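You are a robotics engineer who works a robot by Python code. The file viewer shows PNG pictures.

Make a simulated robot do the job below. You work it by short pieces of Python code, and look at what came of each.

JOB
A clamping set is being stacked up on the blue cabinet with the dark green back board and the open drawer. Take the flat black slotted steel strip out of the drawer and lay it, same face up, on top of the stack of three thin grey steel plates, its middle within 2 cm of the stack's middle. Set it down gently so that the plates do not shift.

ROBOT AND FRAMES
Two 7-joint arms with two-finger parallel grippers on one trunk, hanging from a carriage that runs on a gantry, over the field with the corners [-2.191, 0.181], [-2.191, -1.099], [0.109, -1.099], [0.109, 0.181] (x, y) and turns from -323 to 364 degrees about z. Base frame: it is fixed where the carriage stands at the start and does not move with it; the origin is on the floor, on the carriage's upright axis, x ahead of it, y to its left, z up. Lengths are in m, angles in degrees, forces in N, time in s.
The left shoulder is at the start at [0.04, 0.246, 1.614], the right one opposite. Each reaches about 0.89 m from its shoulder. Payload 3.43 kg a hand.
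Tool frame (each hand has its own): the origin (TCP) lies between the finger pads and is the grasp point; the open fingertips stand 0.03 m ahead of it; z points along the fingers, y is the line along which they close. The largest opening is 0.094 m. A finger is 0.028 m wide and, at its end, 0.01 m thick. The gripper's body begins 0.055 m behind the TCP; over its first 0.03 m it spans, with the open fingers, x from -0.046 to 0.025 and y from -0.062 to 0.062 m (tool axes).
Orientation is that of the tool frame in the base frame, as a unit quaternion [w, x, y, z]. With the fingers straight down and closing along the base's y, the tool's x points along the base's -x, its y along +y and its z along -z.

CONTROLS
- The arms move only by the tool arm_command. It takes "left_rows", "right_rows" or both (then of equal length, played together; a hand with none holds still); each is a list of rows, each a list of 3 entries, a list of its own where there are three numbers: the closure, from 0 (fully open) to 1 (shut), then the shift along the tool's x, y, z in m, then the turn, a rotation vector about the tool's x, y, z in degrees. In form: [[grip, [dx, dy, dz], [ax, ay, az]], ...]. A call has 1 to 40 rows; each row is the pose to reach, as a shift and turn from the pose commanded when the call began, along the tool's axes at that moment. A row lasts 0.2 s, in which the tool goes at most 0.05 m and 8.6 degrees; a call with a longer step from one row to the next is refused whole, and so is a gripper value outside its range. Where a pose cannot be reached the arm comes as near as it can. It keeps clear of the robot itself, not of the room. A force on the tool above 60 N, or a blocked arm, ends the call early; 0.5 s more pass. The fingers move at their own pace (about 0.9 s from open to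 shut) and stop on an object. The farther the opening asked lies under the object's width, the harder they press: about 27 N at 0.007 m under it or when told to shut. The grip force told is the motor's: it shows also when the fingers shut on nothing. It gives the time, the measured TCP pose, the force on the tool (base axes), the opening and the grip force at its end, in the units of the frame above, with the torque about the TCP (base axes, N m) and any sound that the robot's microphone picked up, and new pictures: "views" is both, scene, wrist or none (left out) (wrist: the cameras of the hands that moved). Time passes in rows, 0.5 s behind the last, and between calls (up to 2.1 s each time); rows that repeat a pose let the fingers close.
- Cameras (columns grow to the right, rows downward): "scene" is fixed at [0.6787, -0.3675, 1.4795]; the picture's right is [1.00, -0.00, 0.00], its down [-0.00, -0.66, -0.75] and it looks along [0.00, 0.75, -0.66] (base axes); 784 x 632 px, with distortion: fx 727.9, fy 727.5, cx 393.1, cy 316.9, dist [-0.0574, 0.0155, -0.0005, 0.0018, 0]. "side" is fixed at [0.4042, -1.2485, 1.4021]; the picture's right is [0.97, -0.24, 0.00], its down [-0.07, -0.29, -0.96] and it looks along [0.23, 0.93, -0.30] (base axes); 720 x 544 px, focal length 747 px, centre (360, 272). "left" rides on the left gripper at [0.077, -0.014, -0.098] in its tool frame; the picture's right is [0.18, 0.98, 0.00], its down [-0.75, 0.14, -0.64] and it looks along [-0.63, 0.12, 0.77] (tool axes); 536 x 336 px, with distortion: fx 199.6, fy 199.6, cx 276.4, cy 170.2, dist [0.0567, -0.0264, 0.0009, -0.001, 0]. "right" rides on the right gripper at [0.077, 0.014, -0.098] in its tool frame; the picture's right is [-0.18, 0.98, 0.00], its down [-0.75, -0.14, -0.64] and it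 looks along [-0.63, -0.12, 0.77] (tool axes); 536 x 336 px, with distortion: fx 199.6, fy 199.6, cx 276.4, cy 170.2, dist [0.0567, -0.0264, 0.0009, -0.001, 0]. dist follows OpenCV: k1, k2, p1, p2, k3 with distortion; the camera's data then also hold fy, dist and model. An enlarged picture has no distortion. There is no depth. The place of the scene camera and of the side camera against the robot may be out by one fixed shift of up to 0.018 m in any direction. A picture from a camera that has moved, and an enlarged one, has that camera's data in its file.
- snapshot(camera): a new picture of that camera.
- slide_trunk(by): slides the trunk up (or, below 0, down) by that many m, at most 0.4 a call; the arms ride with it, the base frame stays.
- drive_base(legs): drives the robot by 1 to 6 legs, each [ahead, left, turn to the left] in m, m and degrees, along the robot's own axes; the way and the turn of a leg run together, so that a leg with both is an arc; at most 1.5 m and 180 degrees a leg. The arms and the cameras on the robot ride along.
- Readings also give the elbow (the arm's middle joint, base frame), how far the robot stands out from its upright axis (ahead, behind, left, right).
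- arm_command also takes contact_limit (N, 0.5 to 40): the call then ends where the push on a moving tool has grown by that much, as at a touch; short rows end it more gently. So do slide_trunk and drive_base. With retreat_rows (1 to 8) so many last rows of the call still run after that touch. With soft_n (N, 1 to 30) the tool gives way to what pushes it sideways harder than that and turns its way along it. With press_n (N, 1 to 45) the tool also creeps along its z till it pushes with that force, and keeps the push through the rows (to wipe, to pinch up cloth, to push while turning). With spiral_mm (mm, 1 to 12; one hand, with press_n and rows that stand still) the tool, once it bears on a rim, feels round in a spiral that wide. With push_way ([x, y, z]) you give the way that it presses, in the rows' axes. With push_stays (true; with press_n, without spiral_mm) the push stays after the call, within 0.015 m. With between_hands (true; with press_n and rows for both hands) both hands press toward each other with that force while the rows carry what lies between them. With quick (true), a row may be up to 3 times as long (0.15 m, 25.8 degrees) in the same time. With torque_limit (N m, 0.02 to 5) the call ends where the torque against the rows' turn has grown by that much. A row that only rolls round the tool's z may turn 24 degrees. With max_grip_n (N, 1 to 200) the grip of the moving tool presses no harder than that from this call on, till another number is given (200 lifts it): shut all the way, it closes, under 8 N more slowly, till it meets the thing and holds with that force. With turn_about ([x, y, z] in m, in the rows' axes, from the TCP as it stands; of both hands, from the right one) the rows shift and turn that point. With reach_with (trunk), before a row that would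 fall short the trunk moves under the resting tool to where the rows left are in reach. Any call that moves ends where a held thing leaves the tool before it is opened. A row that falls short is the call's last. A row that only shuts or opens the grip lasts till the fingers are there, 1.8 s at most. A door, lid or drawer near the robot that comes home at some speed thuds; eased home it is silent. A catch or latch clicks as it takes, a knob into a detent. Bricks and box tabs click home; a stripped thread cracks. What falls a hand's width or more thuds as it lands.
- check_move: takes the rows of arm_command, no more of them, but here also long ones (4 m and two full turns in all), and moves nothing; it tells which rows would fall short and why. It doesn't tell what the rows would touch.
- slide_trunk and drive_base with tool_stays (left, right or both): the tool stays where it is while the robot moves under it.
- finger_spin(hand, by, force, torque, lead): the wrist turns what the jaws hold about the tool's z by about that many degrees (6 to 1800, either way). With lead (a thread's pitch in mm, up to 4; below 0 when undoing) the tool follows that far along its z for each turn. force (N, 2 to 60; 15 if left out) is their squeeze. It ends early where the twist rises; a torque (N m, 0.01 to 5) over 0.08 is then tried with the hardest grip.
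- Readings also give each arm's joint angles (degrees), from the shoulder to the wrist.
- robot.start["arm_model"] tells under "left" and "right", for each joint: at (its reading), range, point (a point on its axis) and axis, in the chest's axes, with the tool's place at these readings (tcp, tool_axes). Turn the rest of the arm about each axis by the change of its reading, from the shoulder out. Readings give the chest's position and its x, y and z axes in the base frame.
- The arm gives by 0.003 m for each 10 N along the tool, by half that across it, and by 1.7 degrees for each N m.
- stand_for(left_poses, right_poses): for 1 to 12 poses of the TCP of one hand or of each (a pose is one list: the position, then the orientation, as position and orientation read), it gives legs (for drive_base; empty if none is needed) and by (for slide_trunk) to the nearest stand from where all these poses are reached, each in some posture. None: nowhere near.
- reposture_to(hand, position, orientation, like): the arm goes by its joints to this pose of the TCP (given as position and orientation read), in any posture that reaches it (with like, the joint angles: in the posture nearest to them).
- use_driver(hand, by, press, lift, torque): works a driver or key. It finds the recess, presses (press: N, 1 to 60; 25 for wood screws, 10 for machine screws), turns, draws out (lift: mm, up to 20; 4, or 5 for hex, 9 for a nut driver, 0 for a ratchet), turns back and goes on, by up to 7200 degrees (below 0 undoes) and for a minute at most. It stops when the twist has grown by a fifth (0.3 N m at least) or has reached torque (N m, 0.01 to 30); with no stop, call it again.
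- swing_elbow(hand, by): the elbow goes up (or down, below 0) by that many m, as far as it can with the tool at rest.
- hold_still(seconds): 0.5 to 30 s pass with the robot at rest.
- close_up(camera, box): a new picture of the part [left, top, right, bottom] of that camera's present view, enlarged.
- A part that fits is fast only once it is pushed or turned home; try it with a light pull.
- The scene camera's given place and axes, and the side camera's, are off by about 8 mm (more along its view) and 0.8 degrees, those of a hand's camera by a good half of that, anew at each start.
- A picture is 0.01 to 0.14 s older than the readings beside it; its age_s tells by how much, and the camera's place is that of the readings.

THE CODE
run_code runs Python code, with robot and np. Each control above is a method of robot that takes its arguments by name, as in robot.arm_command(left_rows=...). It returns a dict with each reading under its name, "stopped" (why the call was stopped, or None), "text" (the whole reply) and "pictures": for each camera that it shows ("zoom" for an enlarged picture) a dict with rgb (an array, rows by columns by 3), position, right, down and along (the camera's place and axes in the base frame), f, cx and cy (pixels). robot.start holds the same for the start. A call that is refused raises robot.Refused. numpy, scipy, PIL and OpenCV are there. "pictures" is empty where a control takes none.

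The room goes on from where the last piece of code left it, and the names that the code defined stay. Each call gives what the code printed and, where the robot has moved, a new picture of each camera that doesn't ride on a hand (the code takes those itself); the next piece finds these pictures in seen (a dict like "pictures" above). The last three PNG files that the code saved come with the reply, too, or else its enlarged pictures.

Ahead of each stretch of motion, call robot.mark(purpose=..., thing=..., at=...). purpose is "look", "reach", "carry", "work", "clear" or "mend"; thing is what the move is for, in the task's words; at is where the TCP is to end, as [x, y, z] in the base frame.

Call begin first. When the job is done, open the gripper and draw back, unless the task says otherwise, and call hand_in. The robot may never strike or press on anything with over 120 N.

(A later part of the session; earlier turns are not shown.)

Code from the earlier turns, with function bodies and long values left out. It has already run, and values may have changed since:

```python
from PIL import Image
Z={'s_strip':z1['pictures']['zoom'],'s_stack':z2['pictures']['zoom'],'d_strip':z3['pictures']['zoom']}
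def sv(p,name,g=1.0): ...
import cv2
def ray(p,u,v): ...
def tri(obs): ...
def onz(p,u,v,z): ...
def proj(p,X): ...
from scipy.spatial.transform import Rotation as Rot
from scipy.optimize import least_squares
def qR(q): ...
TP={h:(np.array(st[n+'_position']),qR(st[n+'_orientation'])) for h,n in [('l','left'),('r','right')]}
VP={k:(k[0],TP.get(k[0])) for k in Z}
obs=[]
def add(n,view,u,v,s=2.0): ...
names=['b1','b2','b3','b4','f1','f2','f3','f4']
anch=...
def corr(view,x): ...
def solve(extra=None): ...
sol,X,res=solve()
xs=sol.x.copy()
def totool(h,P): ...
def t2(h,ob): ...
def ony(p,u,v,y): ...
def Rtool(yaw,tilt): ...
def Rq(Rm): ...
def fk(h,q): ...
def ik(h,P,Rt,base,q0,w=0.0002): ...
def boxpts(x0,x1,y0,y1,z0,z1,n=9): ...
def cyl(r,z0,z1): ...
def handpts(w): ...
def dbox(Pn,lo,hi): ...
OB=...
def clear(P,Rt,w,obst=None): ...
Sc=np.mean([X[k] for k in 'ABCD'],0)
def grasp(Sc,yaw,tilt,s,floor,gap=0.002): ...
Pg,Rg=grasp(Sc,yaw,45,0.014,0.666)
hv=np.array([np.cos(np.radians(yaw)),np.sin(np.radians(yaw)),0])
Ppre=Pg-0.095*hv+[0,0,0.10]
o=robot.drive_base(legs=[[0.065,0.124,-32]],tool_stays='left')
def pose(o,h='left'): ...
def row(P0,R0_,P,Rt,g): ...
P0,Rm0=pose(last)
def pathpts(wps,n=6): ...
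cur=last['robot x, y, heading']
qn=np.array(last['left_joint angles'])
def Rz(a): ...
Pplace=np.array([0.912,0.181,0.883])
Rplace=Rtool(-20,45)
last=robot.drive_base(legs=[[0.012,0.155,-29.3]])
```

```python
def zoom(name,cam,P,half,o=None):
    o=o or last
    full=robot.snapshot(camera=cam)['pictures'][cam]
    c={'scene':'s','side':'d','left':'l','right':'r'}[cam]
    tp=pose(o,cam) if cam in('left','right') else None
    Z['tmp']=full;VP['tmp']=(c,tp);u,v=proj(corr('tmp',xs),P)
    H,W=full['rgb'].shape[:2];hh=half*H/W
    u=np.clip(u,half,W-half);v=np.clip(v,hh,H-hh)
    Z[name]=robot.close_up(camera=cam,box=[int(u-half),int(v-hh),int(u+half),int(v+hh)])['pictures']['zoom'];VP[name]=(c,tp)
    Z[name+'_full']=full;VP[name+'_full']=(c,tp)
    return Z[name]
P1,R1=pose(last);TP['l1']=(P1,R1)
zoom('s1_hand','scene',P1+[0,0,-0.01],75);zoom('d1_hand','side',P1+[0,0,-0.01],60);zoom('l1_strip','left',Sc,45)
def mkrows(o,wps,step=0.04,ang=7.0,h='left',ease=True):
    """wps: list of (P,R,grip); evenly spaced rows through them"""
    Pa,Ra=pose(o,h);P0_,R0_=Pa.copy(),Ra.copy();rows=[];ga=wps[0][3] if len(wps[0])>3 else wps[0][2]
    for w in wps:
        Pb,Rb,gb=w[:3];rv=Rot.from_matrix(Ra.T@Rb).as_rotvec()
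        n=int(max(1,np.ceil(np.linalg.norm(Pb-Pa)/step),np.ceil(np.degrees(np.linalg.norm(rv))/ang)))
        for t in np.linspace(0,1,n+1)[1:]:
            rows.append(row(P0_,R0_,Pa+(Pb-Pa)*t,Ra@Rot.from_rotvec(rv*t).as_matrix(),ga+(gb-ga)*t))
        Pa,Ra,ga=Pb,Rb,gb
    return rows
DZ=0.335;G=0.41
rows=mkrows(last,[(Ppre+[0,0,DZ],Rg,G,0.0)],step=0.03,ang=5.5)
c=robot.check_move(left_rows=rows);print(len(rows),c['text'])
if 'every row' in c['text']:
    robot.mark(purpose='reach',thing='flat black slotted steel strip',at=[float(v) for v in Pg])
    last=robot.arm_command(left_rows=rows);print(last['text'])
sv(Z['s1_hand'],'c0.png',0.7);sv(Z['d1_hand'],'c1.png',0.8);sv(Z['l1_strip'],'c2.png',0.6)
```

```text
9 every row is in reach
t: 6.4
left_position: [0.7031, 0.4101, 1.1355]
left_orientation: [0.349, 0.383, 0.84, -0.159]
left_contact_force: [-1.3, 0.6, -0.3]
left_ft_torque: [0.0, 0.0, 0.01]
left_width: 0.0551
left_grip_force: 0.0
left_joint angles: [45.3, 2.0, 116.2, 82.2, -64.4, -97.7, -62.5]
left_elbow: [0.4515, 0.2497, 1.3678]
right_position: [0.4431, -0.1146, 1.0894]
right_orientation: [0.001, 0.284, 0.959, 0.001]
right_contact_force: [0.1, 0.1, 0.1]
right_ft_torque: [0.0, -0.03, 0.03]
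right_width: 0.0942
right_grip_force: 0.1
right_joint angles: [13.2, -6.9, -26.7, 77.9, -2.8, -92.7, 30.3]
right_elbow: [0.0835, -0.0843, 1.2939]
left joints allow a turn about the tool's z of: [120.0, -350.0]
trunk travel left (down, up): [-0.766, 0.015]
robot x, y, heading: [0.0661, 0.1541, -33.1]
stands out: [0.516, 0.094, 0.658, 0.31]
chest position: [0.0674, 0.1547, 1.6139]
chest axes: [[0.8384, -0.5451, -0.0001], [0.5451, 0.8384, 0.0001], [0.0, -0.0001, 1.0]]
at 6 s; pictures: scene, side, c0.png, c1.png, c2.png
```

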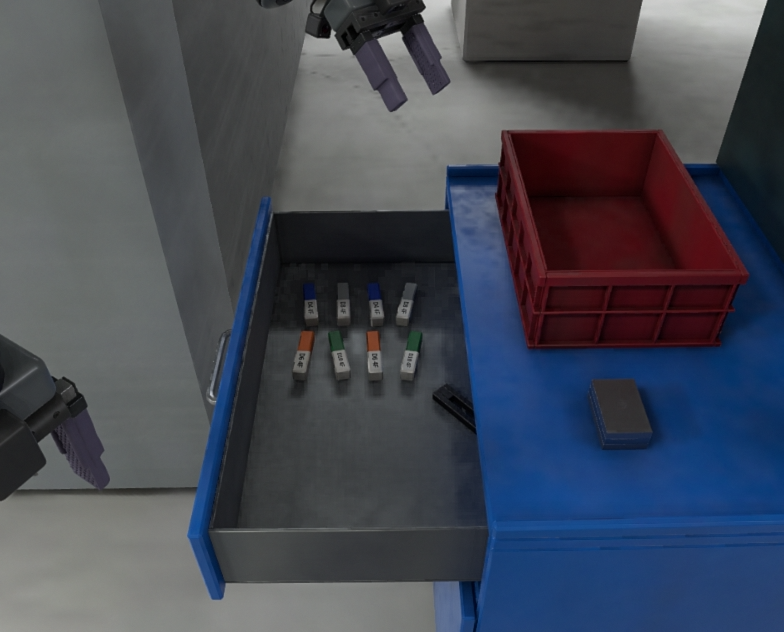

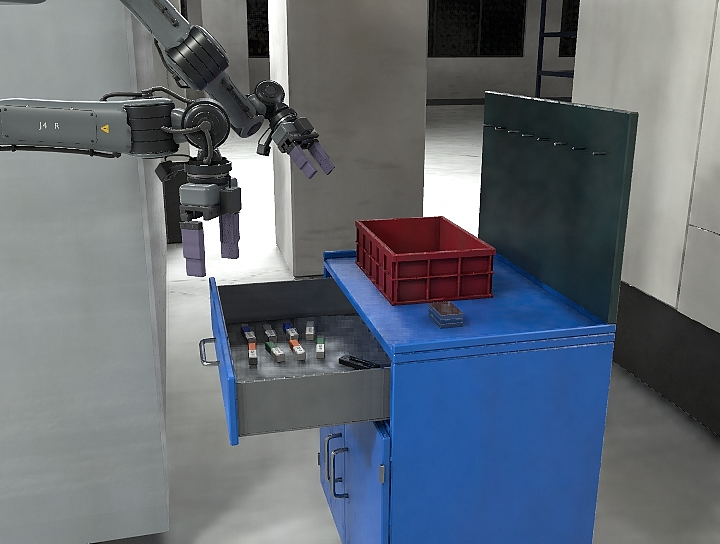

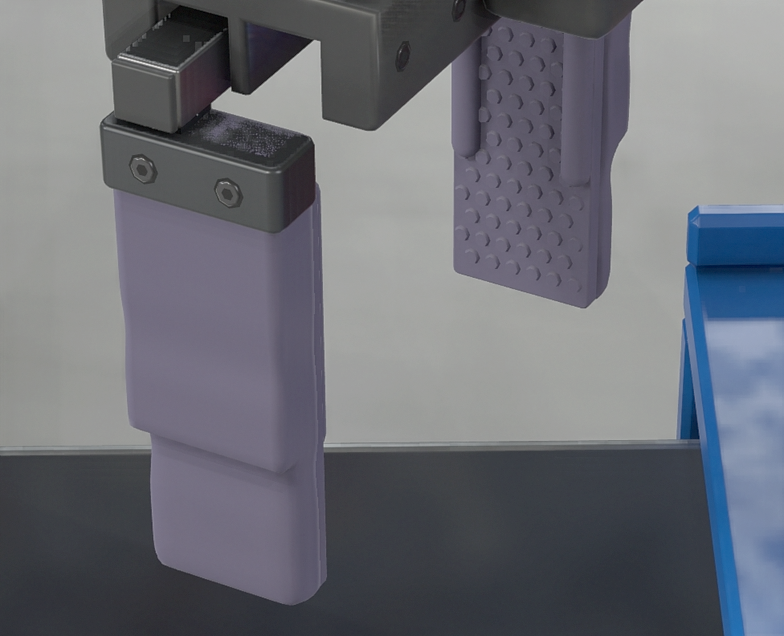

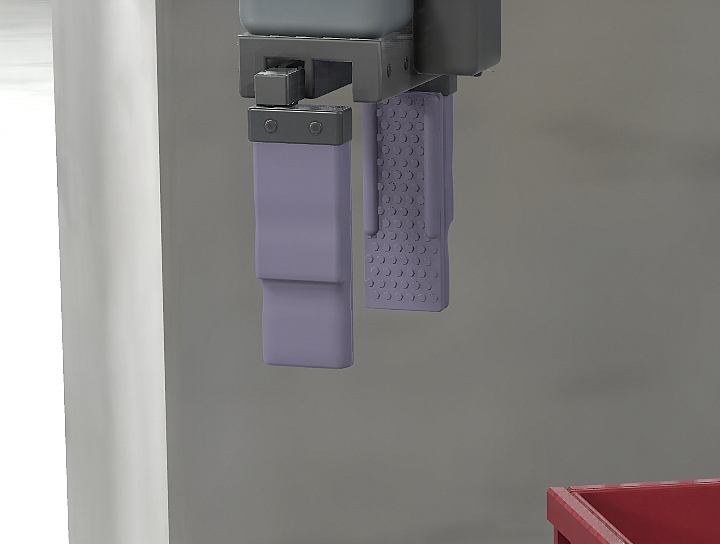

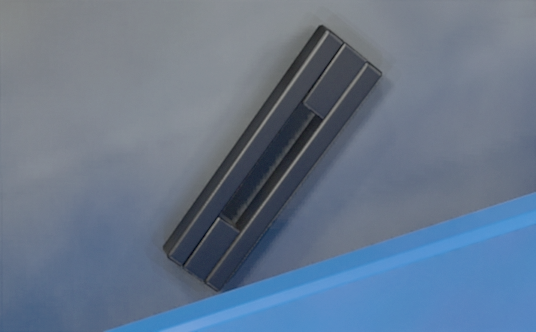

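```python
P2,R2=pose(last)
print([clear(P2-[0,0,dz],R2,0.055,['top','crate']) for dz in (0.27,0.3,0.335)])
robot.mark(purpose='reach',thing='flat black slotted steel strip',at=[float(v) for v in Pg])
last=robot.slide_trunk(by=-0.335);print(last['text'])
P2,R2=pose(last);TP['l2']=(P2,R2)
zoom('l2_strip','left',Sc,60);zoom('s2_hand','scene',P2+[0.02,-0.03,-0.04],70)
sv(Z['l2_strip'],'c0.png',0.6);Image.fromarray(Z['l2_strip_full']['rgb']).resize((1072,672),Image.LANCZOS).save('c1.png');sv(Z['s2_hand'],'c2.png',0.7)
for k in ['A','B','C','D','Ab','Db']: print(k,proj(corr('l1_strip',xs),X[k]).round(),proj(corr('l2_strip',xs),X[k]).round())
```

```text
[{'top': (0.038, 'fing'), 'crate': (0.098, 'fing')}, {'top': (0.023, 'fing'), 'crate': (0.098, 'fing')}, {'top': (0.026, 'fing'), 'crate': (0.103, 'fing')}]
t: 11.0
left_position: [0.703, 0.4112, 0.799]
left_orientation: [0.348, 0.381, 0.842, -0.158]
left_contact_force: [-0.3, -0.6, 0.0]
left_ft_torque: [-0.02, 0.01, 0.01]
left_width: 0.0551
left_grip_force: 0.1
left_joint angles: [44.5, 2.2, 115.9, 81.2, -65.6, -97.0, -60.9]
left_elbow: [0.4505, 0.2507, 1.0287]
right_position: [0.4429, -0.1146, 0.7547]
right_orientation: [0.001, 0.284, 0.959, 0.001]
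right_contact_force: [-0.1, 0.1, -0.1]
right_ft_torque: [0.01, 0.01, -0.03]
right_width: 0.0942
right_grip_force: 0.0
right_joint angles: [13.2, -6.9, -25.9, 77.4, -7.1, -92.3, 33.8]
right_elbow: [0.0835, -0.087, 0.9608]
trunk travel left (down, up): [-0.431, 0.35]
robot x, y, heading: [0.0661, 0.1542, -33.1]
stands out: [0.516, 0.094, 0.658, 0.31]
chest position: [0.0662, 0.1551, 1.2806]
chest axes: [[0.8384, -0.545, -0.0001], [0.545, 0.8384, 0.0], [0.0001, -0.0001, 1.0]]
A [331.  25.] [239.  32.]
B [383.  69.] [361.  62.]
C [219. 288.] [285. 252.]
D [175. 261.] [214. 239.]
Ab [322.  20.] [247. -23.]
Db [169. 252.] [219. 201.]
at 11 s; pictures: scene, side, c0.png, c1.png, c2.png
```

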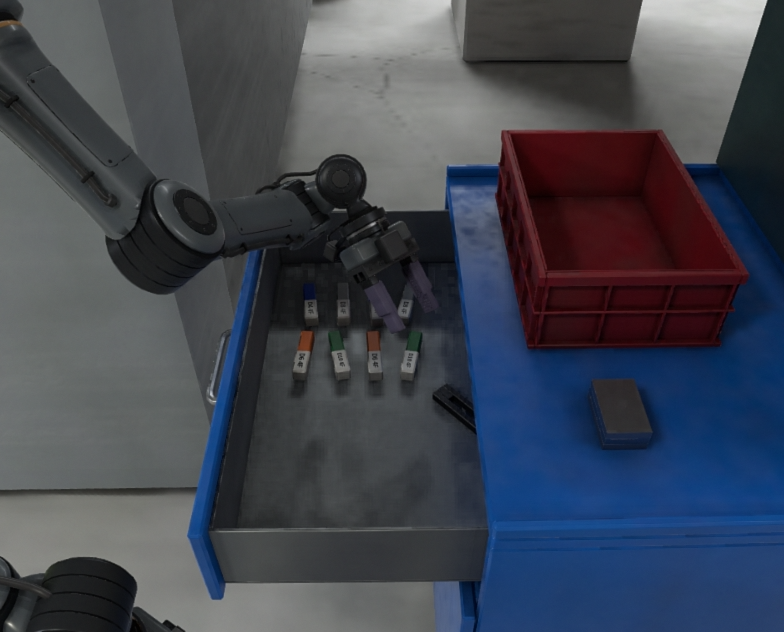

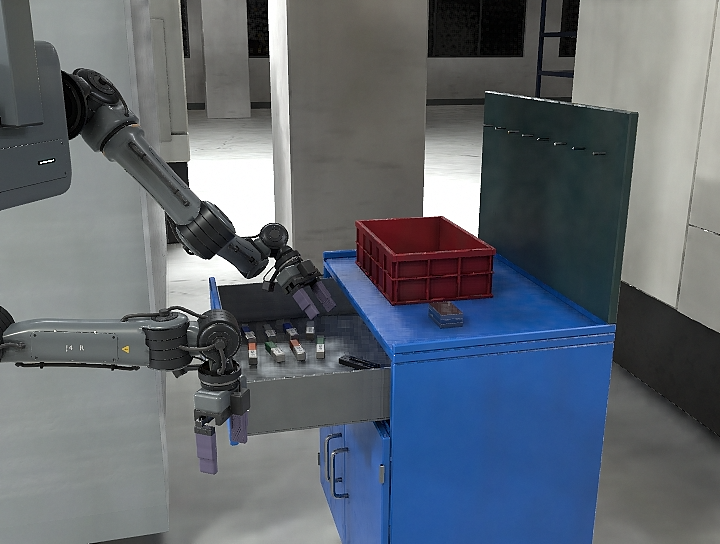

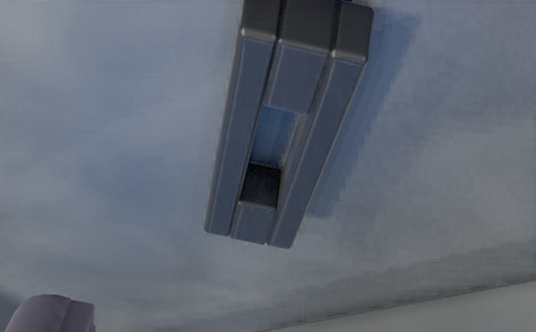

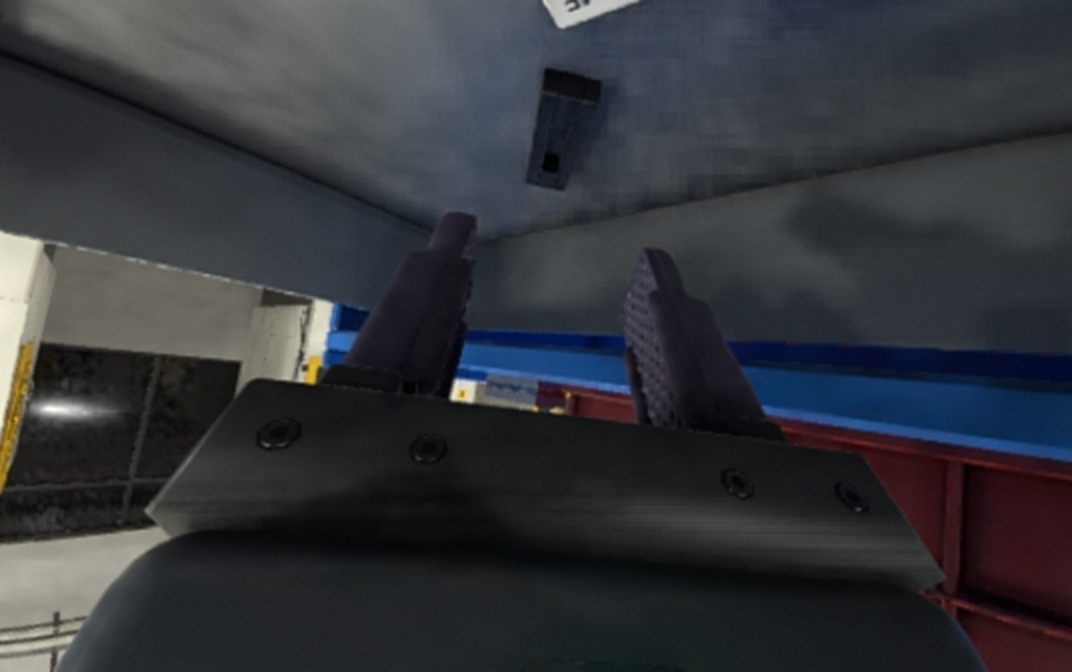

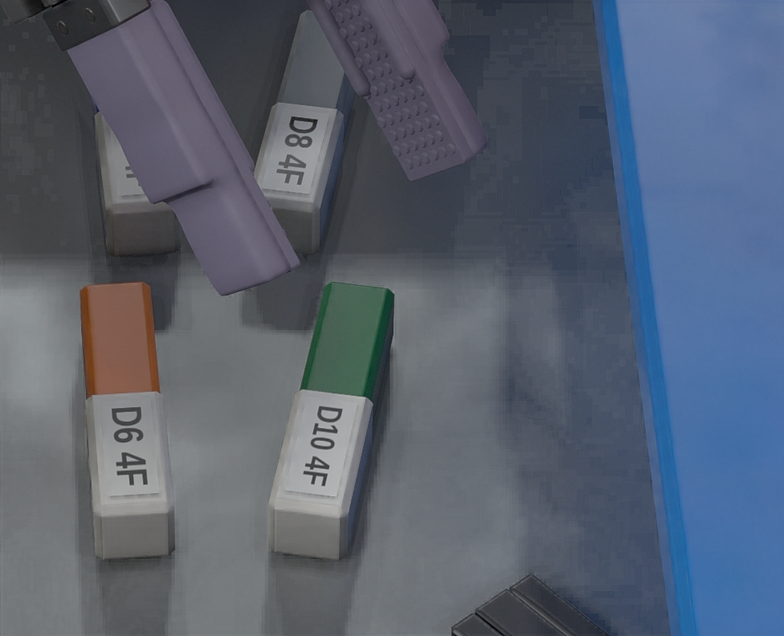

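```python
zoom('l2_b','left',Sc-0.012*hv+[0,0,-0.007],66);zoom('d2_hand','side',P2+[0.02,-0.03,-0.02],50);zoom('l2_edge','left',[0.776,0.37,0.81],110)
a=cv2.resize((255*(Z['l2_b']['rgb']/255.)**0.55).astype(np.uint8),None,fx=2,fy=2,interpolation=cv2.INTER_CUBIC);Image.fromarray(a).save('c0.png')
sv(Z['d2_hand'],'c1.png',0.7)
a=cv2.resize((255*(Z['l2_edge']['rgb']/255.)**0.6).astype(np.uint8),None,fx=2,fy=2,interpolation=cv2.INTER_CUBIC)
for zc in (0.80,0.821):
    for y in np.arange(0.1,0.5,0.02):
        u,v=2*proj(corr('l2_edge',xs),[0.776,y,zc]);cv2.circle(a,(int(u),int(v)),2,(255,255,0),-1)
Image.fromarray(a).save('c2.png')
for k in ['A','B','C','D','Ab']: print(k,(2*proj(corr('l2_b',xs),X[k])).round())
for v in ['s2_hand','d2_hand']:
    print(v,[proj(corr(v,xs),P2+R2@[sx*0.014,sy*0.028,0.03]).round() for sy in(1,-1) for sx in (1,-1)])
```

```text
A [468. 174.]
B [690. 229.]
C [552. 575.]
D [422. 551.]
Ab [482.  74.]
s2_hand [array([422., 187.]), array([478., 167.]), array([261., 286.]), array([315., 269.])]
d2_hand [array([362., 265.]), array([409., 221.]), array([259., 313.]), array([306., 268.])]
at 11 s; pictures: c0.png, c1.png, c2.png
```

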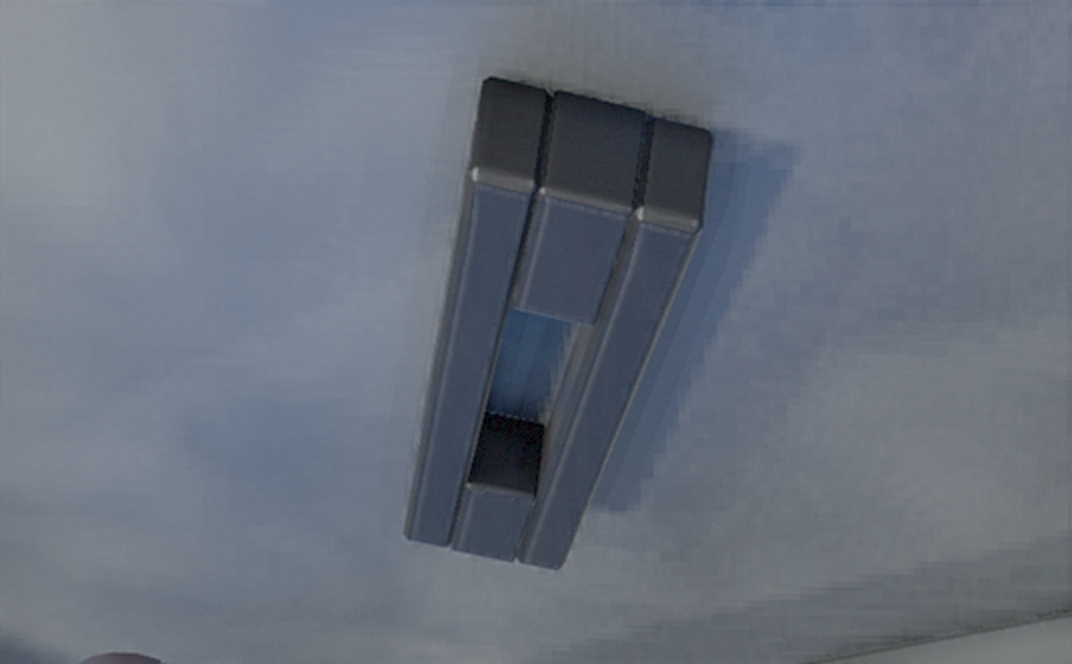

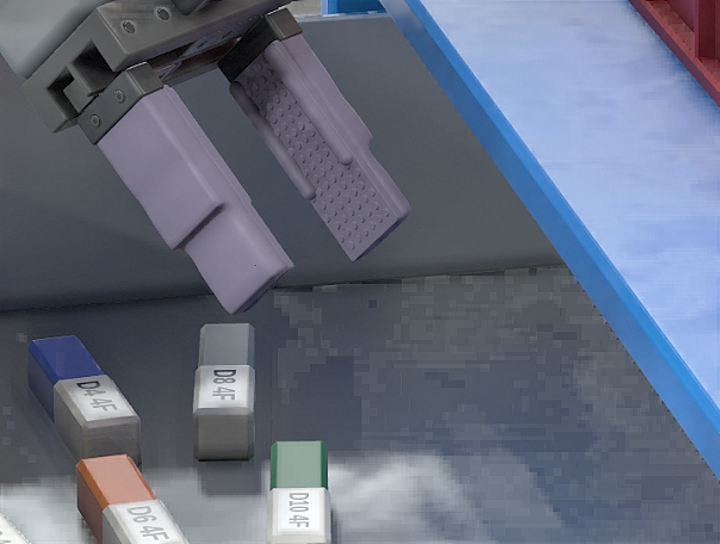

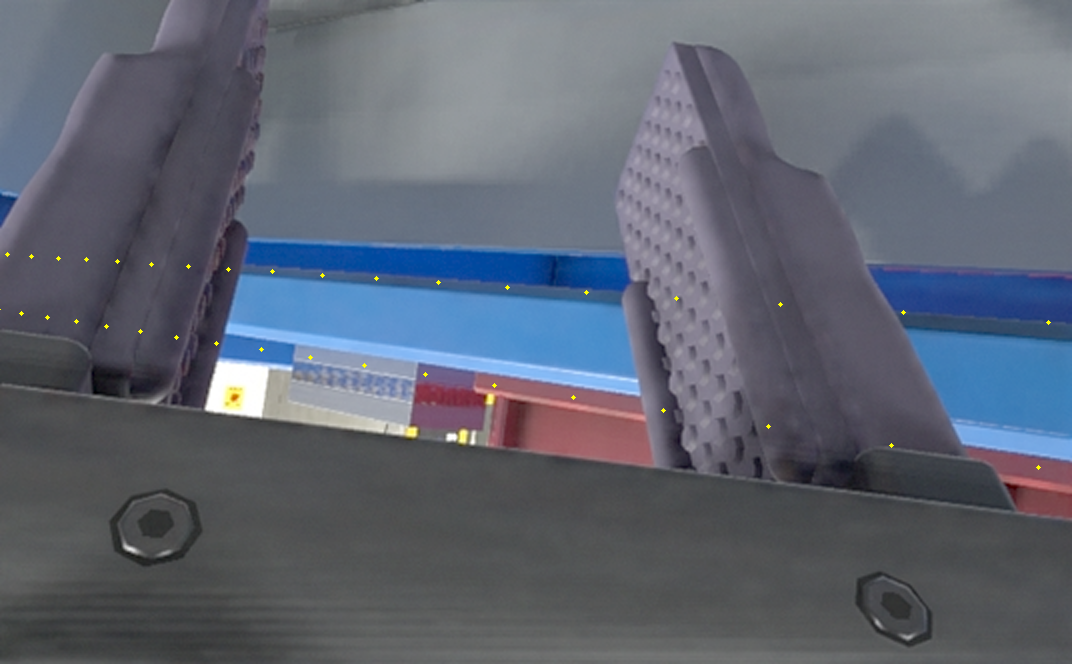

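```python
add('A','l2_b',469/2,177/2);add('B','l2_b',703/2,228/2);add('C','l2_b',562/2,571/2);add('D','l2_b',403/2,538/2);add('Ab','l2_b',483/2,75/2)
add('A','l1_strip',329,31);add('B','l1_strip',383,73);add('C','l1_strip',218,292);add('D','l1_strip',167,257);add('Ab','l1_strip',320,24);add('Db','l1_strip',162,247)
W={'l':0.047,'r':0.047,'l1':0.047,'l2':0.02755}
anch+=[('s1_hand',454,272,'l1',1,1,0,4),('s1_hand',587,308,'l1',-1,1,0,4),('d1_hand',365,308,'l1',1,1,0,2.5),('d1_hand',443,312,'l1',-1,1,0,2.5),
('s2_hand',411,181,'l2',1,1,0,4),('s2_hand',468,162,'l2',-1,1,0,4),('d2_hand',352,262,'l2',1,1,0,2.5),('d2_hand',400,219,'l2',-1,1,0,2.5),('l2_edge',674/2,41/2,'l2',1,1,0,2),('l2_edge',616/2,204/2,'l2',-1,1,0,2)]
def solve():
    pn=sorted({o[0] for o in obs})
    X0=[tri([(Z[v],u,w) for n2,v,u,w,s in obs if n2==n])[0] for n in pn]
    x0=np.concatenate([np.zeros(30),np.ravel(X0)])
    def res(x):
        cams={v:corr(v,x) for v in {o[1] for o in obs}|{a[0] for a in anch}}
        X=dict(zip(pn,x[30:].reshape(-1,3)));r=[]
        for n,v,u,w,s in obs: r+=list((proj(cams[v],X[n])-[u,w])/s)
        for v,u,w,h,sx,sy,o,s in anch:
            P,Rm=TP[h];q=P+Rm@np.array([sx*(0.014+x[27]),sy*(W[h]+x[28]+0.008*o),0.03+x[29]])
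            r+=list((proj(cams[v],q)-[u,w])/s)
        for c in range(4):
            r+=list(x[6*c:6*c+3]/(0.006 if c<2 else 0.004));r+=list(x[6*c+3:6*c+6]/np.radians(0.55 if c<2 else 0.33))
        r+=list(x[24:27]/0.009);r+=list(x[27:30]/0.0008)
        for a,b in [('fl','fr'),('fl','nl'),('fl','nr'),('A','B'),('A','C'),('A','D'),('Ab','Db')]+[('b1',n) for n in names[1:]]:
            r.append((X[a][2]-X[b][2])/0.0005)
        for a,b in [('A','Ab'),('D','Db'),('nl','nlb'),('nr','nrb')]: r+=list((X[a]-X[b])[:2]/0.0005)
        return np.array(r)
    sol=least_squares(res,x0,x_scale=0.005,loss='soft_l1')
    return sol,dict(zip(pn,sol.x[30:].reshape(-1,3)))
sol,X=solve();xs=sol.x.copy();print(sol.cost,len(sol.fun))
for c in range(4): print(sol.x[6*c:6*c+3],np.degrees(sol.x[6*c+3:6*c+6]))
print(sol.x[24:30])
sd=np.sqrt(np.diag(np.linalg.inv(sol.jac.T@sol.jac)))[30:].reshape(-1,3)
for (n,v),e in zip(X.items(),sd):
    if n[0] not in 'b': print(n,v,e)
Sc=np.mean([X[k] for k in 'ABCD'],0);hd=(X['C']+X['D']-X['A']-X['B'])/2;yaw=np.degrees(np.arctan2(hd[1],hd[0]));print(Sc,yaw,np.linalg.norm(hd),np.linalg.norm(X['A']-X['B']),np.linalg.norm(X['C']-X['D']))
print(np.round(sol.fun[2*len(obs)-22:2*len(obs)],1));print(np.round(sol.fun[2*len(obs):2*len(obs)+2*len(anch)],1))
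```

```text
42.65955812369633 272
[ 0.0011  0.0027 -0.0021] [-0.4447  0.3305 -0.4593]
[-0.0017 -0.0032  0.0001] [-0.0063 -0.1364 -0.0239]
[-0.0063 -0.      0.0032] [-0.0918 -0.3064 -0.1601]
[ 0.0067  0.0081 -0.0012] [0.1516 0.0424 0.1024]
[-0.0011 -0.0008 -0.0049  0.0001  0.0003 -0.0007]
A [0.7403 0.3474 0.6781] [0.0006 0.0008 0.0007]
Ab [0.7402 0.3474 0.6651] [0.0006 0.0008 0.0008]
B [0.7623 0.3662 0.678 ] [0.0007 0.0009 0.0007]
C [0.826  0.2909 0.6779] [0.0008 0.001  0.0008]
D [0.8044 0.2723 0.678 ] [0.0008 0.001  0.0008]
Db [0.8045 0.2721 0.6652] [0.0008 0.001  0.0009]
c [0.9381 0.1706 0.8507] [0.0009 0.0018 0.0014]
cab0 [0.7814 0.0252 0.8375] [0.0011 0.0022 0.0028]
cab1 [0.7811 0.022  0.8228] [0.0009 0.0017 0.0022]
cab2 [0.7811 0.0217 0.8031] [0.0009 0.0017 0.0022]
f1 [0.5455 0.4324 0.6835] [0.0008 0.001  0.0012]
f2 [0.5988 0.4323 0.6836] [0.0008 0.001  0.0012]
f3 [0.6539 0.4301 0.6836] [0.0008 0.001  0.0011]
f4 [0.712  0.4295 0.6834] [0.0009 0.0011 0.0011]
fl [0.9132 0.2101 0.8505] [0.0008 0.0016 0.0012]
fr [0.9629 0.2103 0.8504] [0.0009 0.0017 0.0013]
nl [0.9133 0.1307 0.8507] [0.0008 0.0015 0.0012]
nlb [0.9133 0.1306 0.8211] [0.0009 0.0015 0.0013]
nr [0.9631 0.1309 0.8506] [0.0009 0.0016 0.0013]
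nrb [0.9632 0.1309 0.8211] [0.001  0.0016 0.0014]
[0.7833 0.3192 0.678 ] -49.653487260543336 0.09869024804186607 0.02888433157536395 0.028513622894653652
[ 0.6 -0.4 -0.8 -0.2 -0.8  0.2  0.6  1.   0.6  0.4 -0.  -0.9 -0.1 -0.2
  0.5 -0.5  0.6 -0.1  0.1 -0.4  0.5  0.5]
[-0.4 -0.3 -0.  -0.6 -0.4 -0.8  0.7  0.1 -0.2 -0.1  0.6 -0.9  0.4 -1.1
  0.4  0.4 -0.7  0.   0.6 -0.2 -0.1  0.4 -0.3  0.7 -1.8 -0.4 -1.7  0.3
 -0.   0.1  0.4  0.9  0.  -0.4  0.  -0.9 -0.9  0.5 -0.   1.1 -0.  -0.2
  0.  -0.1  0.4  0.1  0.3 -0.1  1.2 -0.4  0.6 -0.7  2.  -0.4  1.5 -1.3]
at 11 s; pictures: none, as the robot has not moved
```

```python
floor=0.6649
Pg,Rg=grasp(Sc,yaw,45,0.013,floor,gap=0.0017)
hv=np.array([np.cos(np.radians(yaw)),np.sin(np.radians(yaw)),0])
OB['top']=([0.776,0.02,0.80],[1.25,0.73,0.821]);OB['cases']=([0.53,0.385,0.66],[0.73,0.6,0.684])
print(Pg,[clear(P2+(Pg-P2)*t,Rg,0.055,['top'])['top'] for t in np.linspace(0,1,8)],clear(Pg,Rg,0.055,['cases']))
Pm=P2+(Pg-P2)*0.72
rows=mkrows(last,[(Pm,Rg,G)],step=0.017)
c=robot.check_move(left_rows=mkrows(last,[(Pg,Rg,G)],step=0.017));print(c['text'])
if 'every row' in c['text']:
    robot.mark(purpose='reach',thing='flat black slotted steel strip',at=[float(v) for v in Pg])
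    last=robot.arm_command(left_rows=rows);print(last['text'],Pm)
    Pa,Ra=pose(last)
    if last['stopped'] is None and np.linalg.norm(Pa-Pm)<0.003:
        last=robot.arm_command(left_rows=mkrows(last,[(Pg,Rg,G)],step=0.005),contact_limit=5);print(last['text'])
P3,R3=pose(last);TP['l3']=(P3,R3)
print('corner',P3+R3@[0.014,0,0.03],np.degrees(Rot.from_matrix(Rg.T@R3).as_rotvec()))
zoom('l3','left',Sc-0.015*hv,110);zoom('d3','side',Sc+[-0.02,0.02,0.04],60);zoom('s3','scene',Sc+[-0.03,0.03,0.06],90)
a=cv2.resize((255*(Z['l3']['rgb']/255.)**0.55).astype(np.uint8),None,fx=2,fy=2,interpolation=cv2.INTER_CUBIC)
for k in ['A','B','C','D','Ab']:
    u,v=2*proj(corr('l3',xs),X[k]);cv2.circle(a,(int(u),int(v)),3,(255,255,0),-1)
Image.fromarray(a).save('c0.png');sv(Z['d3'],'c1.png',0.7);sv(Z['s3'],'c2.png',0.7)
```

```text
[0.7675 0.3377 0.6977] [(0.027, 'fing'), (0.024, 'fing'), (0.022, 'fing'), (0.022, 'fing'), (0.014, 'body'), (0.013, 'body'), (0.013, 'body'), (0.014, 'body')] {'cases': (0.009, 'cam')}
every row is in reach
t: 12.5
left_position: [0.7503, 0.3569, 0.7265]
left_orientation: [0.349, 0.387, 0.838, -0.161]
left_contact_force: [1.3, 0.1, 0.0]
left_ft_torque: [0.03, 0.0, 0.02]
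left_width: 0.0551
left_grip_force: 0.0
left_joint angles: [29.2, 2.2, 91.3, 62.1, -47.7, -70.7, -60.1]
left_elbow: [0.3962, 0.2859, 0.9855]
right_position: [0.443, -0.1147, 0.7544]
right_orientation: [0.001, 0.284, 0.959, 0.001]
right_contact_force: [-0.1, -0.2, -0.4]
right_ft_torque: [0.01, 0.05, 0.0]
right_width: 0.0942
right_grip_force: 0.0
right_joint angles: [13.2, -6.9, -25.9, 77.4, -7.0, -92.3, 33.8]
right_elbow: [0.0835, -0.087, 0.9608]
left joints allow a turn about the tool's z of: [240.0, -360.0]
trunk travel left (down, up): [-0.431, 0.35]
robot x, y, heading: [0.0661, 0.1542, -33.1]
stands out: [0.516, 0.094, 0.642, 0.31]
chest position: [0.0663, 0.1551, 1.2805]
chest axes: [[0.8384, -0.545, 0.0], [0.545, 0.8384, 0.0], [0.0, 0.0, 1.0]] [0.7494 0.3583 0.7261]
t: 14.5
left_position: [0.7665, 0.3379, 0.6975]
left_orientation: [0.349, 0.387, 0.838, -0.161]
left_contact_force: [-0.3, 0.7, -0.7]
left_ft_torque: [-0.04, 0.01, -0.01]
left_width: 0.0551
left_grip_force: 0.1
left_joint angles: [27.5, 4.9, 85.4, 52.7, -40.4, -62.5, -63.6]
left_elbow: [0.3994, 0.3036, 0.9852]
right_position: [0.4429, -0.1148, 0.7542]
right_orientation: [0.001, 0.284, 0.959, 0.001]
right_contact_force: [0.3, 0.1, -0.2]
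right_ft_torque: [0.0, 0.0, 0.02]
right_width: 0.0942
right_grip_force: 0.0
right_joint angles: [13.2, -6.9, -25.9, 77.4, -7.0, -92.3, 33.8]
right_elbow: [0.0835, -0.087, 0.9608]
left joints allow a turn about the tool's z of: [280.0, -360.0]
trunk travel left (down, up): [-0.431, 0.35]
robot x, y, heading: [0.0661, 0.1542, -33.1]
stands out: [0.527, 0.094, 0.634, 0.31]
chest position: [0.0663, 0.155, 1.2805]
chest axes: [[0.8384, -0.5451, 0.0], [0.5451, 0.8384, 0.0], [0.0, 0.0, 1.0]]
corner [0.7739 0.3292 0.6664] [-0.0713 -0.2126 -0.0476]
at 14 s; pictures: scene, side, c0.png, c1.png, c2.png
```

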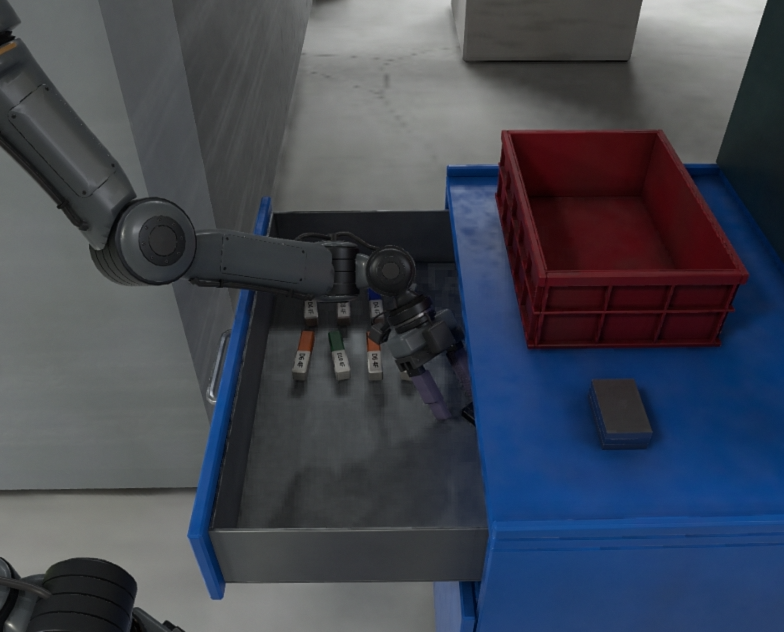

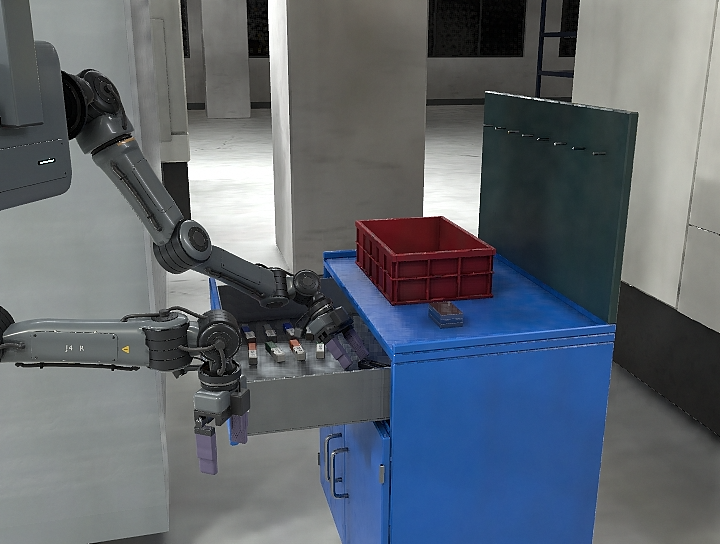

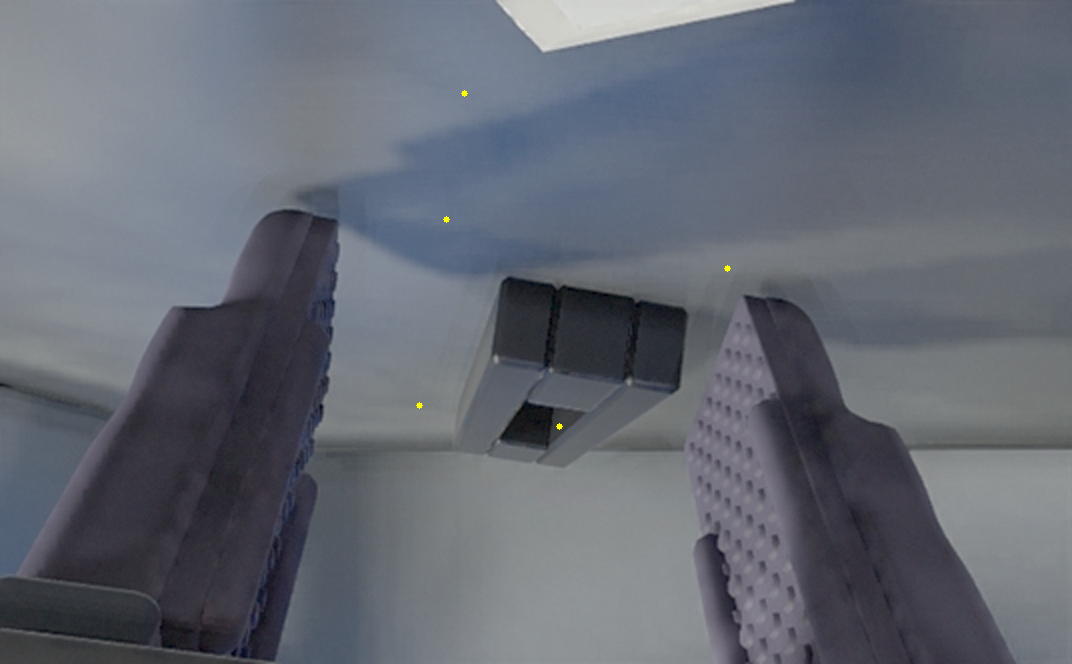

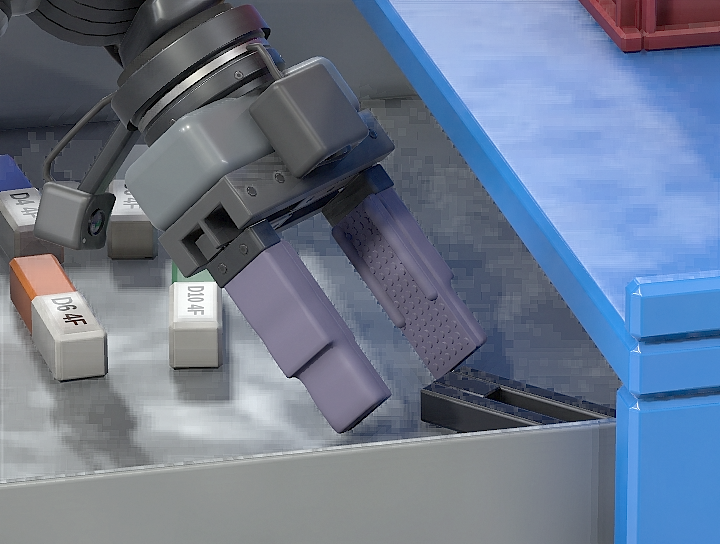

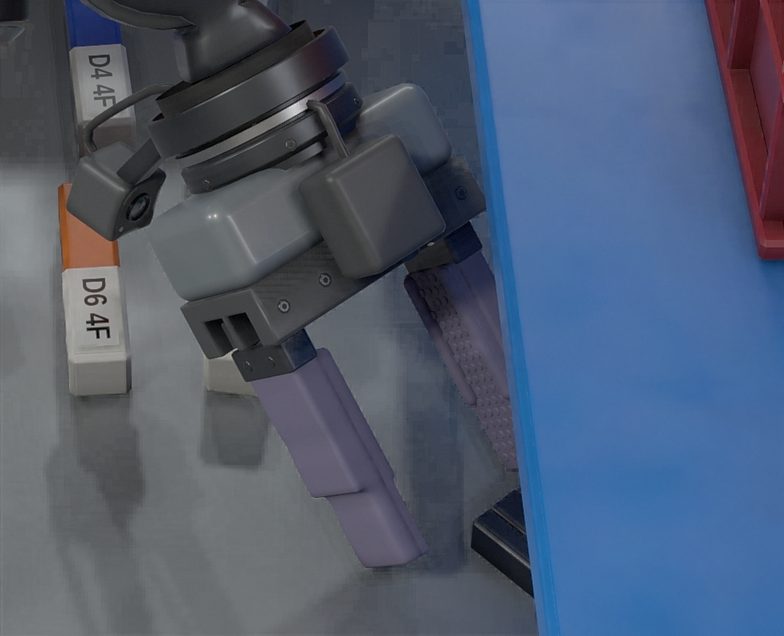

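```python
cl=corr('l3',xs);cs=corr('s3',xs);cd=corr('d3',xs)
print('A',tri([(cl,494/2,360/2),(cs,473,522),(cd,421,391)]),'Ab',tri([(cl,504/2,276/2),(cs,472,546),(cd,421,420)]))
print('onz scene A',onz(cs,473,522,0.678),'side',onz(cd,421,391,0.678))
for n,u,v,z in [('A',494,360,.678),('B',680,391,.678),('C',565,467,.678),('D',456,450,.678),('Ab',504,276,.665),('Bb',688,308,.665)]: print(n,onz(cl,u/2,v/2,z))
zoom('d3b','side',[0.81,0.28,0.675],45);zoom('s3b','scene',[0.78,0.31,0.675],55);zoom('l3b','left',[0.79,0.305,0.672],45)
sv(Z['d3b'],'c1.png',0.6);sv(Z['s3b'],'c2.png',0.6)
a=cv2.resize((255*(Z['l3b']['rgb']/255.)**0.55).astype(np.uint8),None,fx=2,fy=2,interpolation=cv2.INTER_CUBIC);Image.fromarray(a).save('c0.png')
```

```text
A (array([0.7803, 0.3153, 0.678 ]), [0.0008, 0.0003, 0.0005]) Ab (array([0.7803, 0.3155, 0.6653]), [0.0002, 0.0001, 0.0003])
onz scene A [0.7799 0.3152 0.678 ] side [0.7799 0.3142 0.678 ]
A [0.7824 0.3139 0.678 ]
B [0.8053 0.3329 0.678 ]
C [0.8686 0.2575 0.678 ]
D [0.8464 0.2397 0.678 ]
Ab [0.7816 0.3144 0.665 ]
Bb [0.8039 0.3335 0.665 ]
at 14 s; pictures: c1.png, c2.png, c0.png
```

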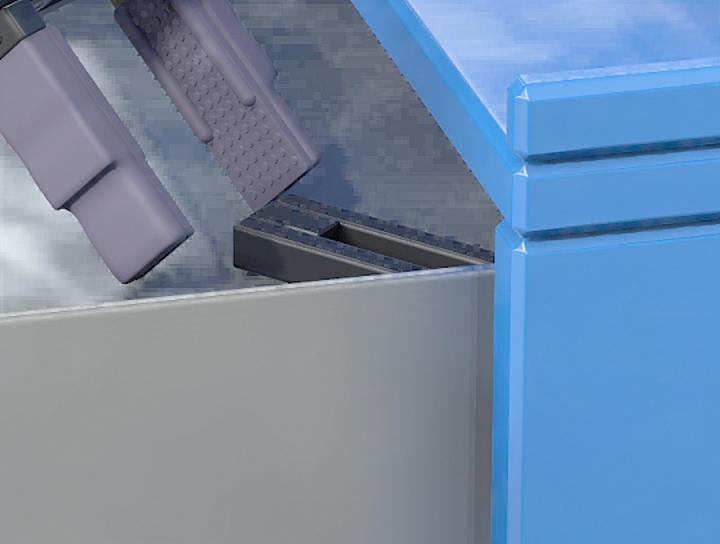

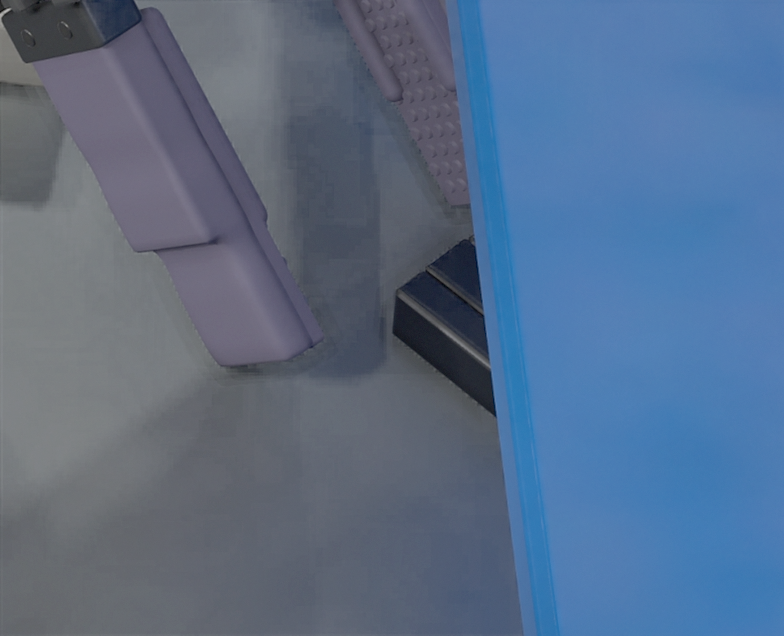

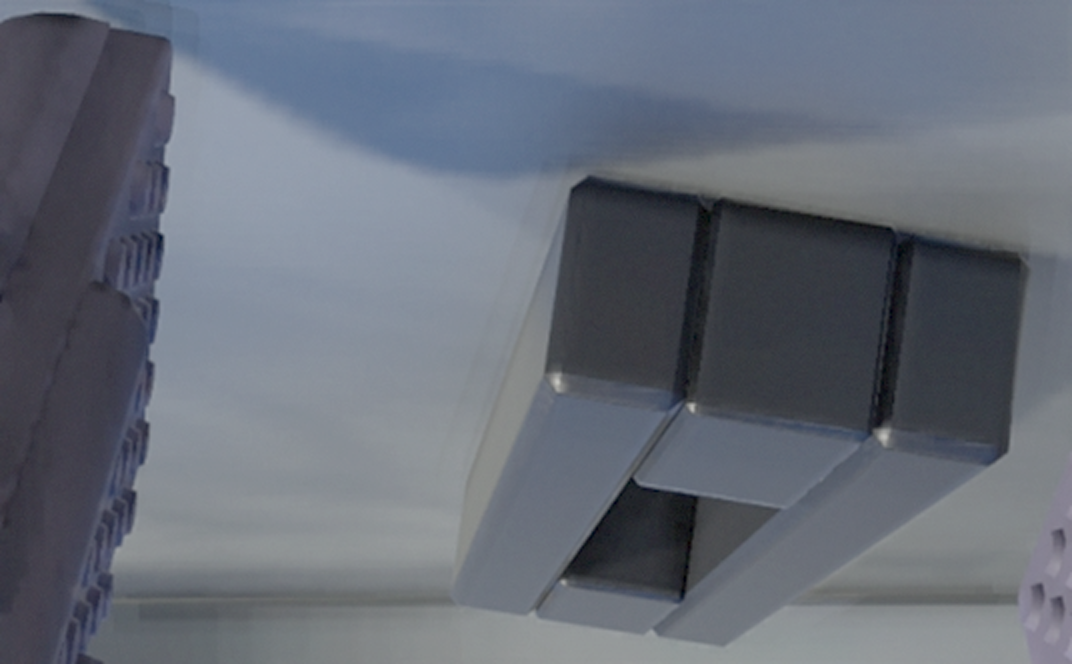

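```python
cl=corr('l3b',xs)
pts={n:onz(cl,u/2,v/2,z) for n,u,v,z in [('A',545,380,.6785),('B',1008,455,.6785),('C',724,646,.6785),('D',453,604,.6785),('Ab',574,175,.6648),('Bb',1027,255,.6648)]};print(pts)
print(tri([(cl,545/2,380/2),(corr('s3b',xs),396,291),(corr('d3b',xs),234,225)]))
ca=np.array([-0.63,0.12,0.77]);cr=np.array([0.18,0.98,0]);cdn=np.array([-0.75,0.14,-0.64]);lens=np.array([0.077,-0.014,-0.098])
def campts(n=5):
    g=boxpts(-.013,.013,-.013,.013,-.024,-0.002,n);return lens+g@np.array([cr,cdn,ca])
def handpts(w):
    return {'fing':np.vstack([boxpts(-.014,.014,s*w/2,s*(w/2+.01),0,.03) for s in(1,-1)]+[boxpts(-.016,.016,s*w/2,s*(w/2+.016),-.065,0) for s in(1,-1)]),
     'body':boxpts(-.025,.025,-.052,.052,-.105,-.055,13),'dark':boxpts(-.046,-.025,-.017,.017,-.097,-.06),
     'flange':cyl(.036,-.137,-.105),'wrist':cyl(.05,-.24,-.15),'cam':campts()}
for v,fn in [('d3','c1.png'),('s3','c2.png')]:
    a=(255*(Z[v]['rgb']/255.)**0.7).astype(np.uint8).copy();cc=corr(v,xs)
    for pts_,col in [(campts(2),(255,255,0)),(boxpts(-.025,.025,-.052,.052,-.105,-.055,2),(0,255,0)),(boxpts(-.046,-.025,-.017,.017,-.097,-.06,2),(255,0,0)),(cyl(.036,-.137,-.137)[::8],(0,255,255))]:
        for p in pts_:
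            u,w=proj(cc,P3+R3@p);cv2.circle(a,(int(u),int(w)),2,col,-1)
    Image.fromarray(a).save(fn)
Sn=np.array([0.7914,0.3249,0.678])+0.0495*hv
OB['cases']=([0.53,0.388,0.66],[0.728,0.6,0.684]);OB['floor']=([0.4,0,0.6],[1,1,0.665])
def gr2(dyaw,tilt,s):
    Rt=Rtool(yaw+dyaw,tilt);corner=np.array([Sn[0],Sn[1],floor+0.0015])-s*hv
    return corner-Rt@np.array([0.014,0,0.03]),Rt
for dyaw in (0,10,20,30):
    for tilt in (47,50,53):
        o_=[]
        for s in (0.01,0.02,0.03,0.04):
            P,Rt=gr2(dyaw,tilt,s);cp=campts()@Rt.T+P
            o_.append((s,clear(P,Rt,0.055,['top'])['top'],round(min(dbox(cp,*OB['cases']),dbox(cp,*OB['floor'])),3)))
        print(dyaw,tilt,[(a,b[0],b[1][0],float(c)) for a,b,c in o_])
```

```text
{'A': array([0.7804, 0.3153, 0.6785]), 'B': array([0.8028, 0.3346, 0.6785]), 'C': array([0.8665, 0.2589, 0.6785]), 'D': array([0.8444, 0.2409, 0.6785]), 'Ab': array([0.7816, 0.3141, 0.6648]), 'Bb': array([0.8043, 0.3332, 0.6648])}
(array([0.7801, 0.3152, 0.6784]), [0.0003, 0.0003, 0.0001])
0 47 [(0.01, -0.006, 'w', 0.009), (0.02, 0.001, 'w', 0.009), (0.03, 0.003, 'd', 0.009), (0.04, 0.003, 'd', 0.009)]
0 50 [(0.01, -0.001, 'w', 0.002), (0.02, 0.006, 'w', 0.002), (0.03, 0.006, 'd', 0.002), (0.04, 0.007, 'd', 0.002)]
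0 53 [(0.01, 0.004, 'w', -0.006), (0.02, 0.009, 'd', -0.006), (0.03, 0.009, 'd', -0.006), (0.04, 0.012, 'd', -0.006)]
10 47 [(0.01, 0.003, 'd', 0.01), (0.02, 0.003, 'd', 0.009), (0.03, 0.003, 'd', 0.009), (0.04, 0.008, 'd', 0.009)]
10 50 [(0.01, 0.006, 'd', 0.002), (0.02, 0.006, 'd', 0.002), (0.03, 0.009, 'd', 0.002), (0.04, 0.013, 'd', 0.002)]
10 53 [(0.01, 0.009, 'd', -0.006), (0.02, 0.01, 'd', -0.006), (0.03, 0.015, 'd', -0.006), (0.04, 0.019, 'd', -0.006)]
20 47 [(0.01, 0.003, 'd', 0.021), (0.02, 0.004, 'd', 0.015), (0.03, 0.009, 'd', 0.011), (0.04, 0.013, 'd', 0.01)]
20 50 [(0.01, 0.006, 'd', 0.017), (0.02, 0.01, 'd', 0.01), (0.03, 0.015, 'd', 0.003), (0.04, 0.019, 'd', 0.002)]
20 53 [(0.01, 0.012, 'd', 0.013), (0.02, 0.016, 'd', 0.008), (0.03, 0.02, 'd', 0.001), (0.04, 0.025, 'd', -0.006)]
30 47 [(0.01, 0.004, 'd', 0.028), (0.02, 0.008, 'd', 0.028), (0.03, 0.013, 'd', 0.028), (0.04, 0.017, 'd', 0.024)]
30 50 [(0.01, 0.01, 'd', 0.021), (0.02, 0.015, 'd', 0.021), (0.03, 0.019, 'd', 0.021), (0.04, 0.023, 'd', 0.021)]
30 53 [(0.01, 0.017, 'd', 0.013), (0.02, 0.021, 'd', 0.013), (0.03, 0.025, 'd', 0.013), (0.04, 0.029, 'd', 0.013)]
at 14 s; pictures: c1.png, c2.png
```

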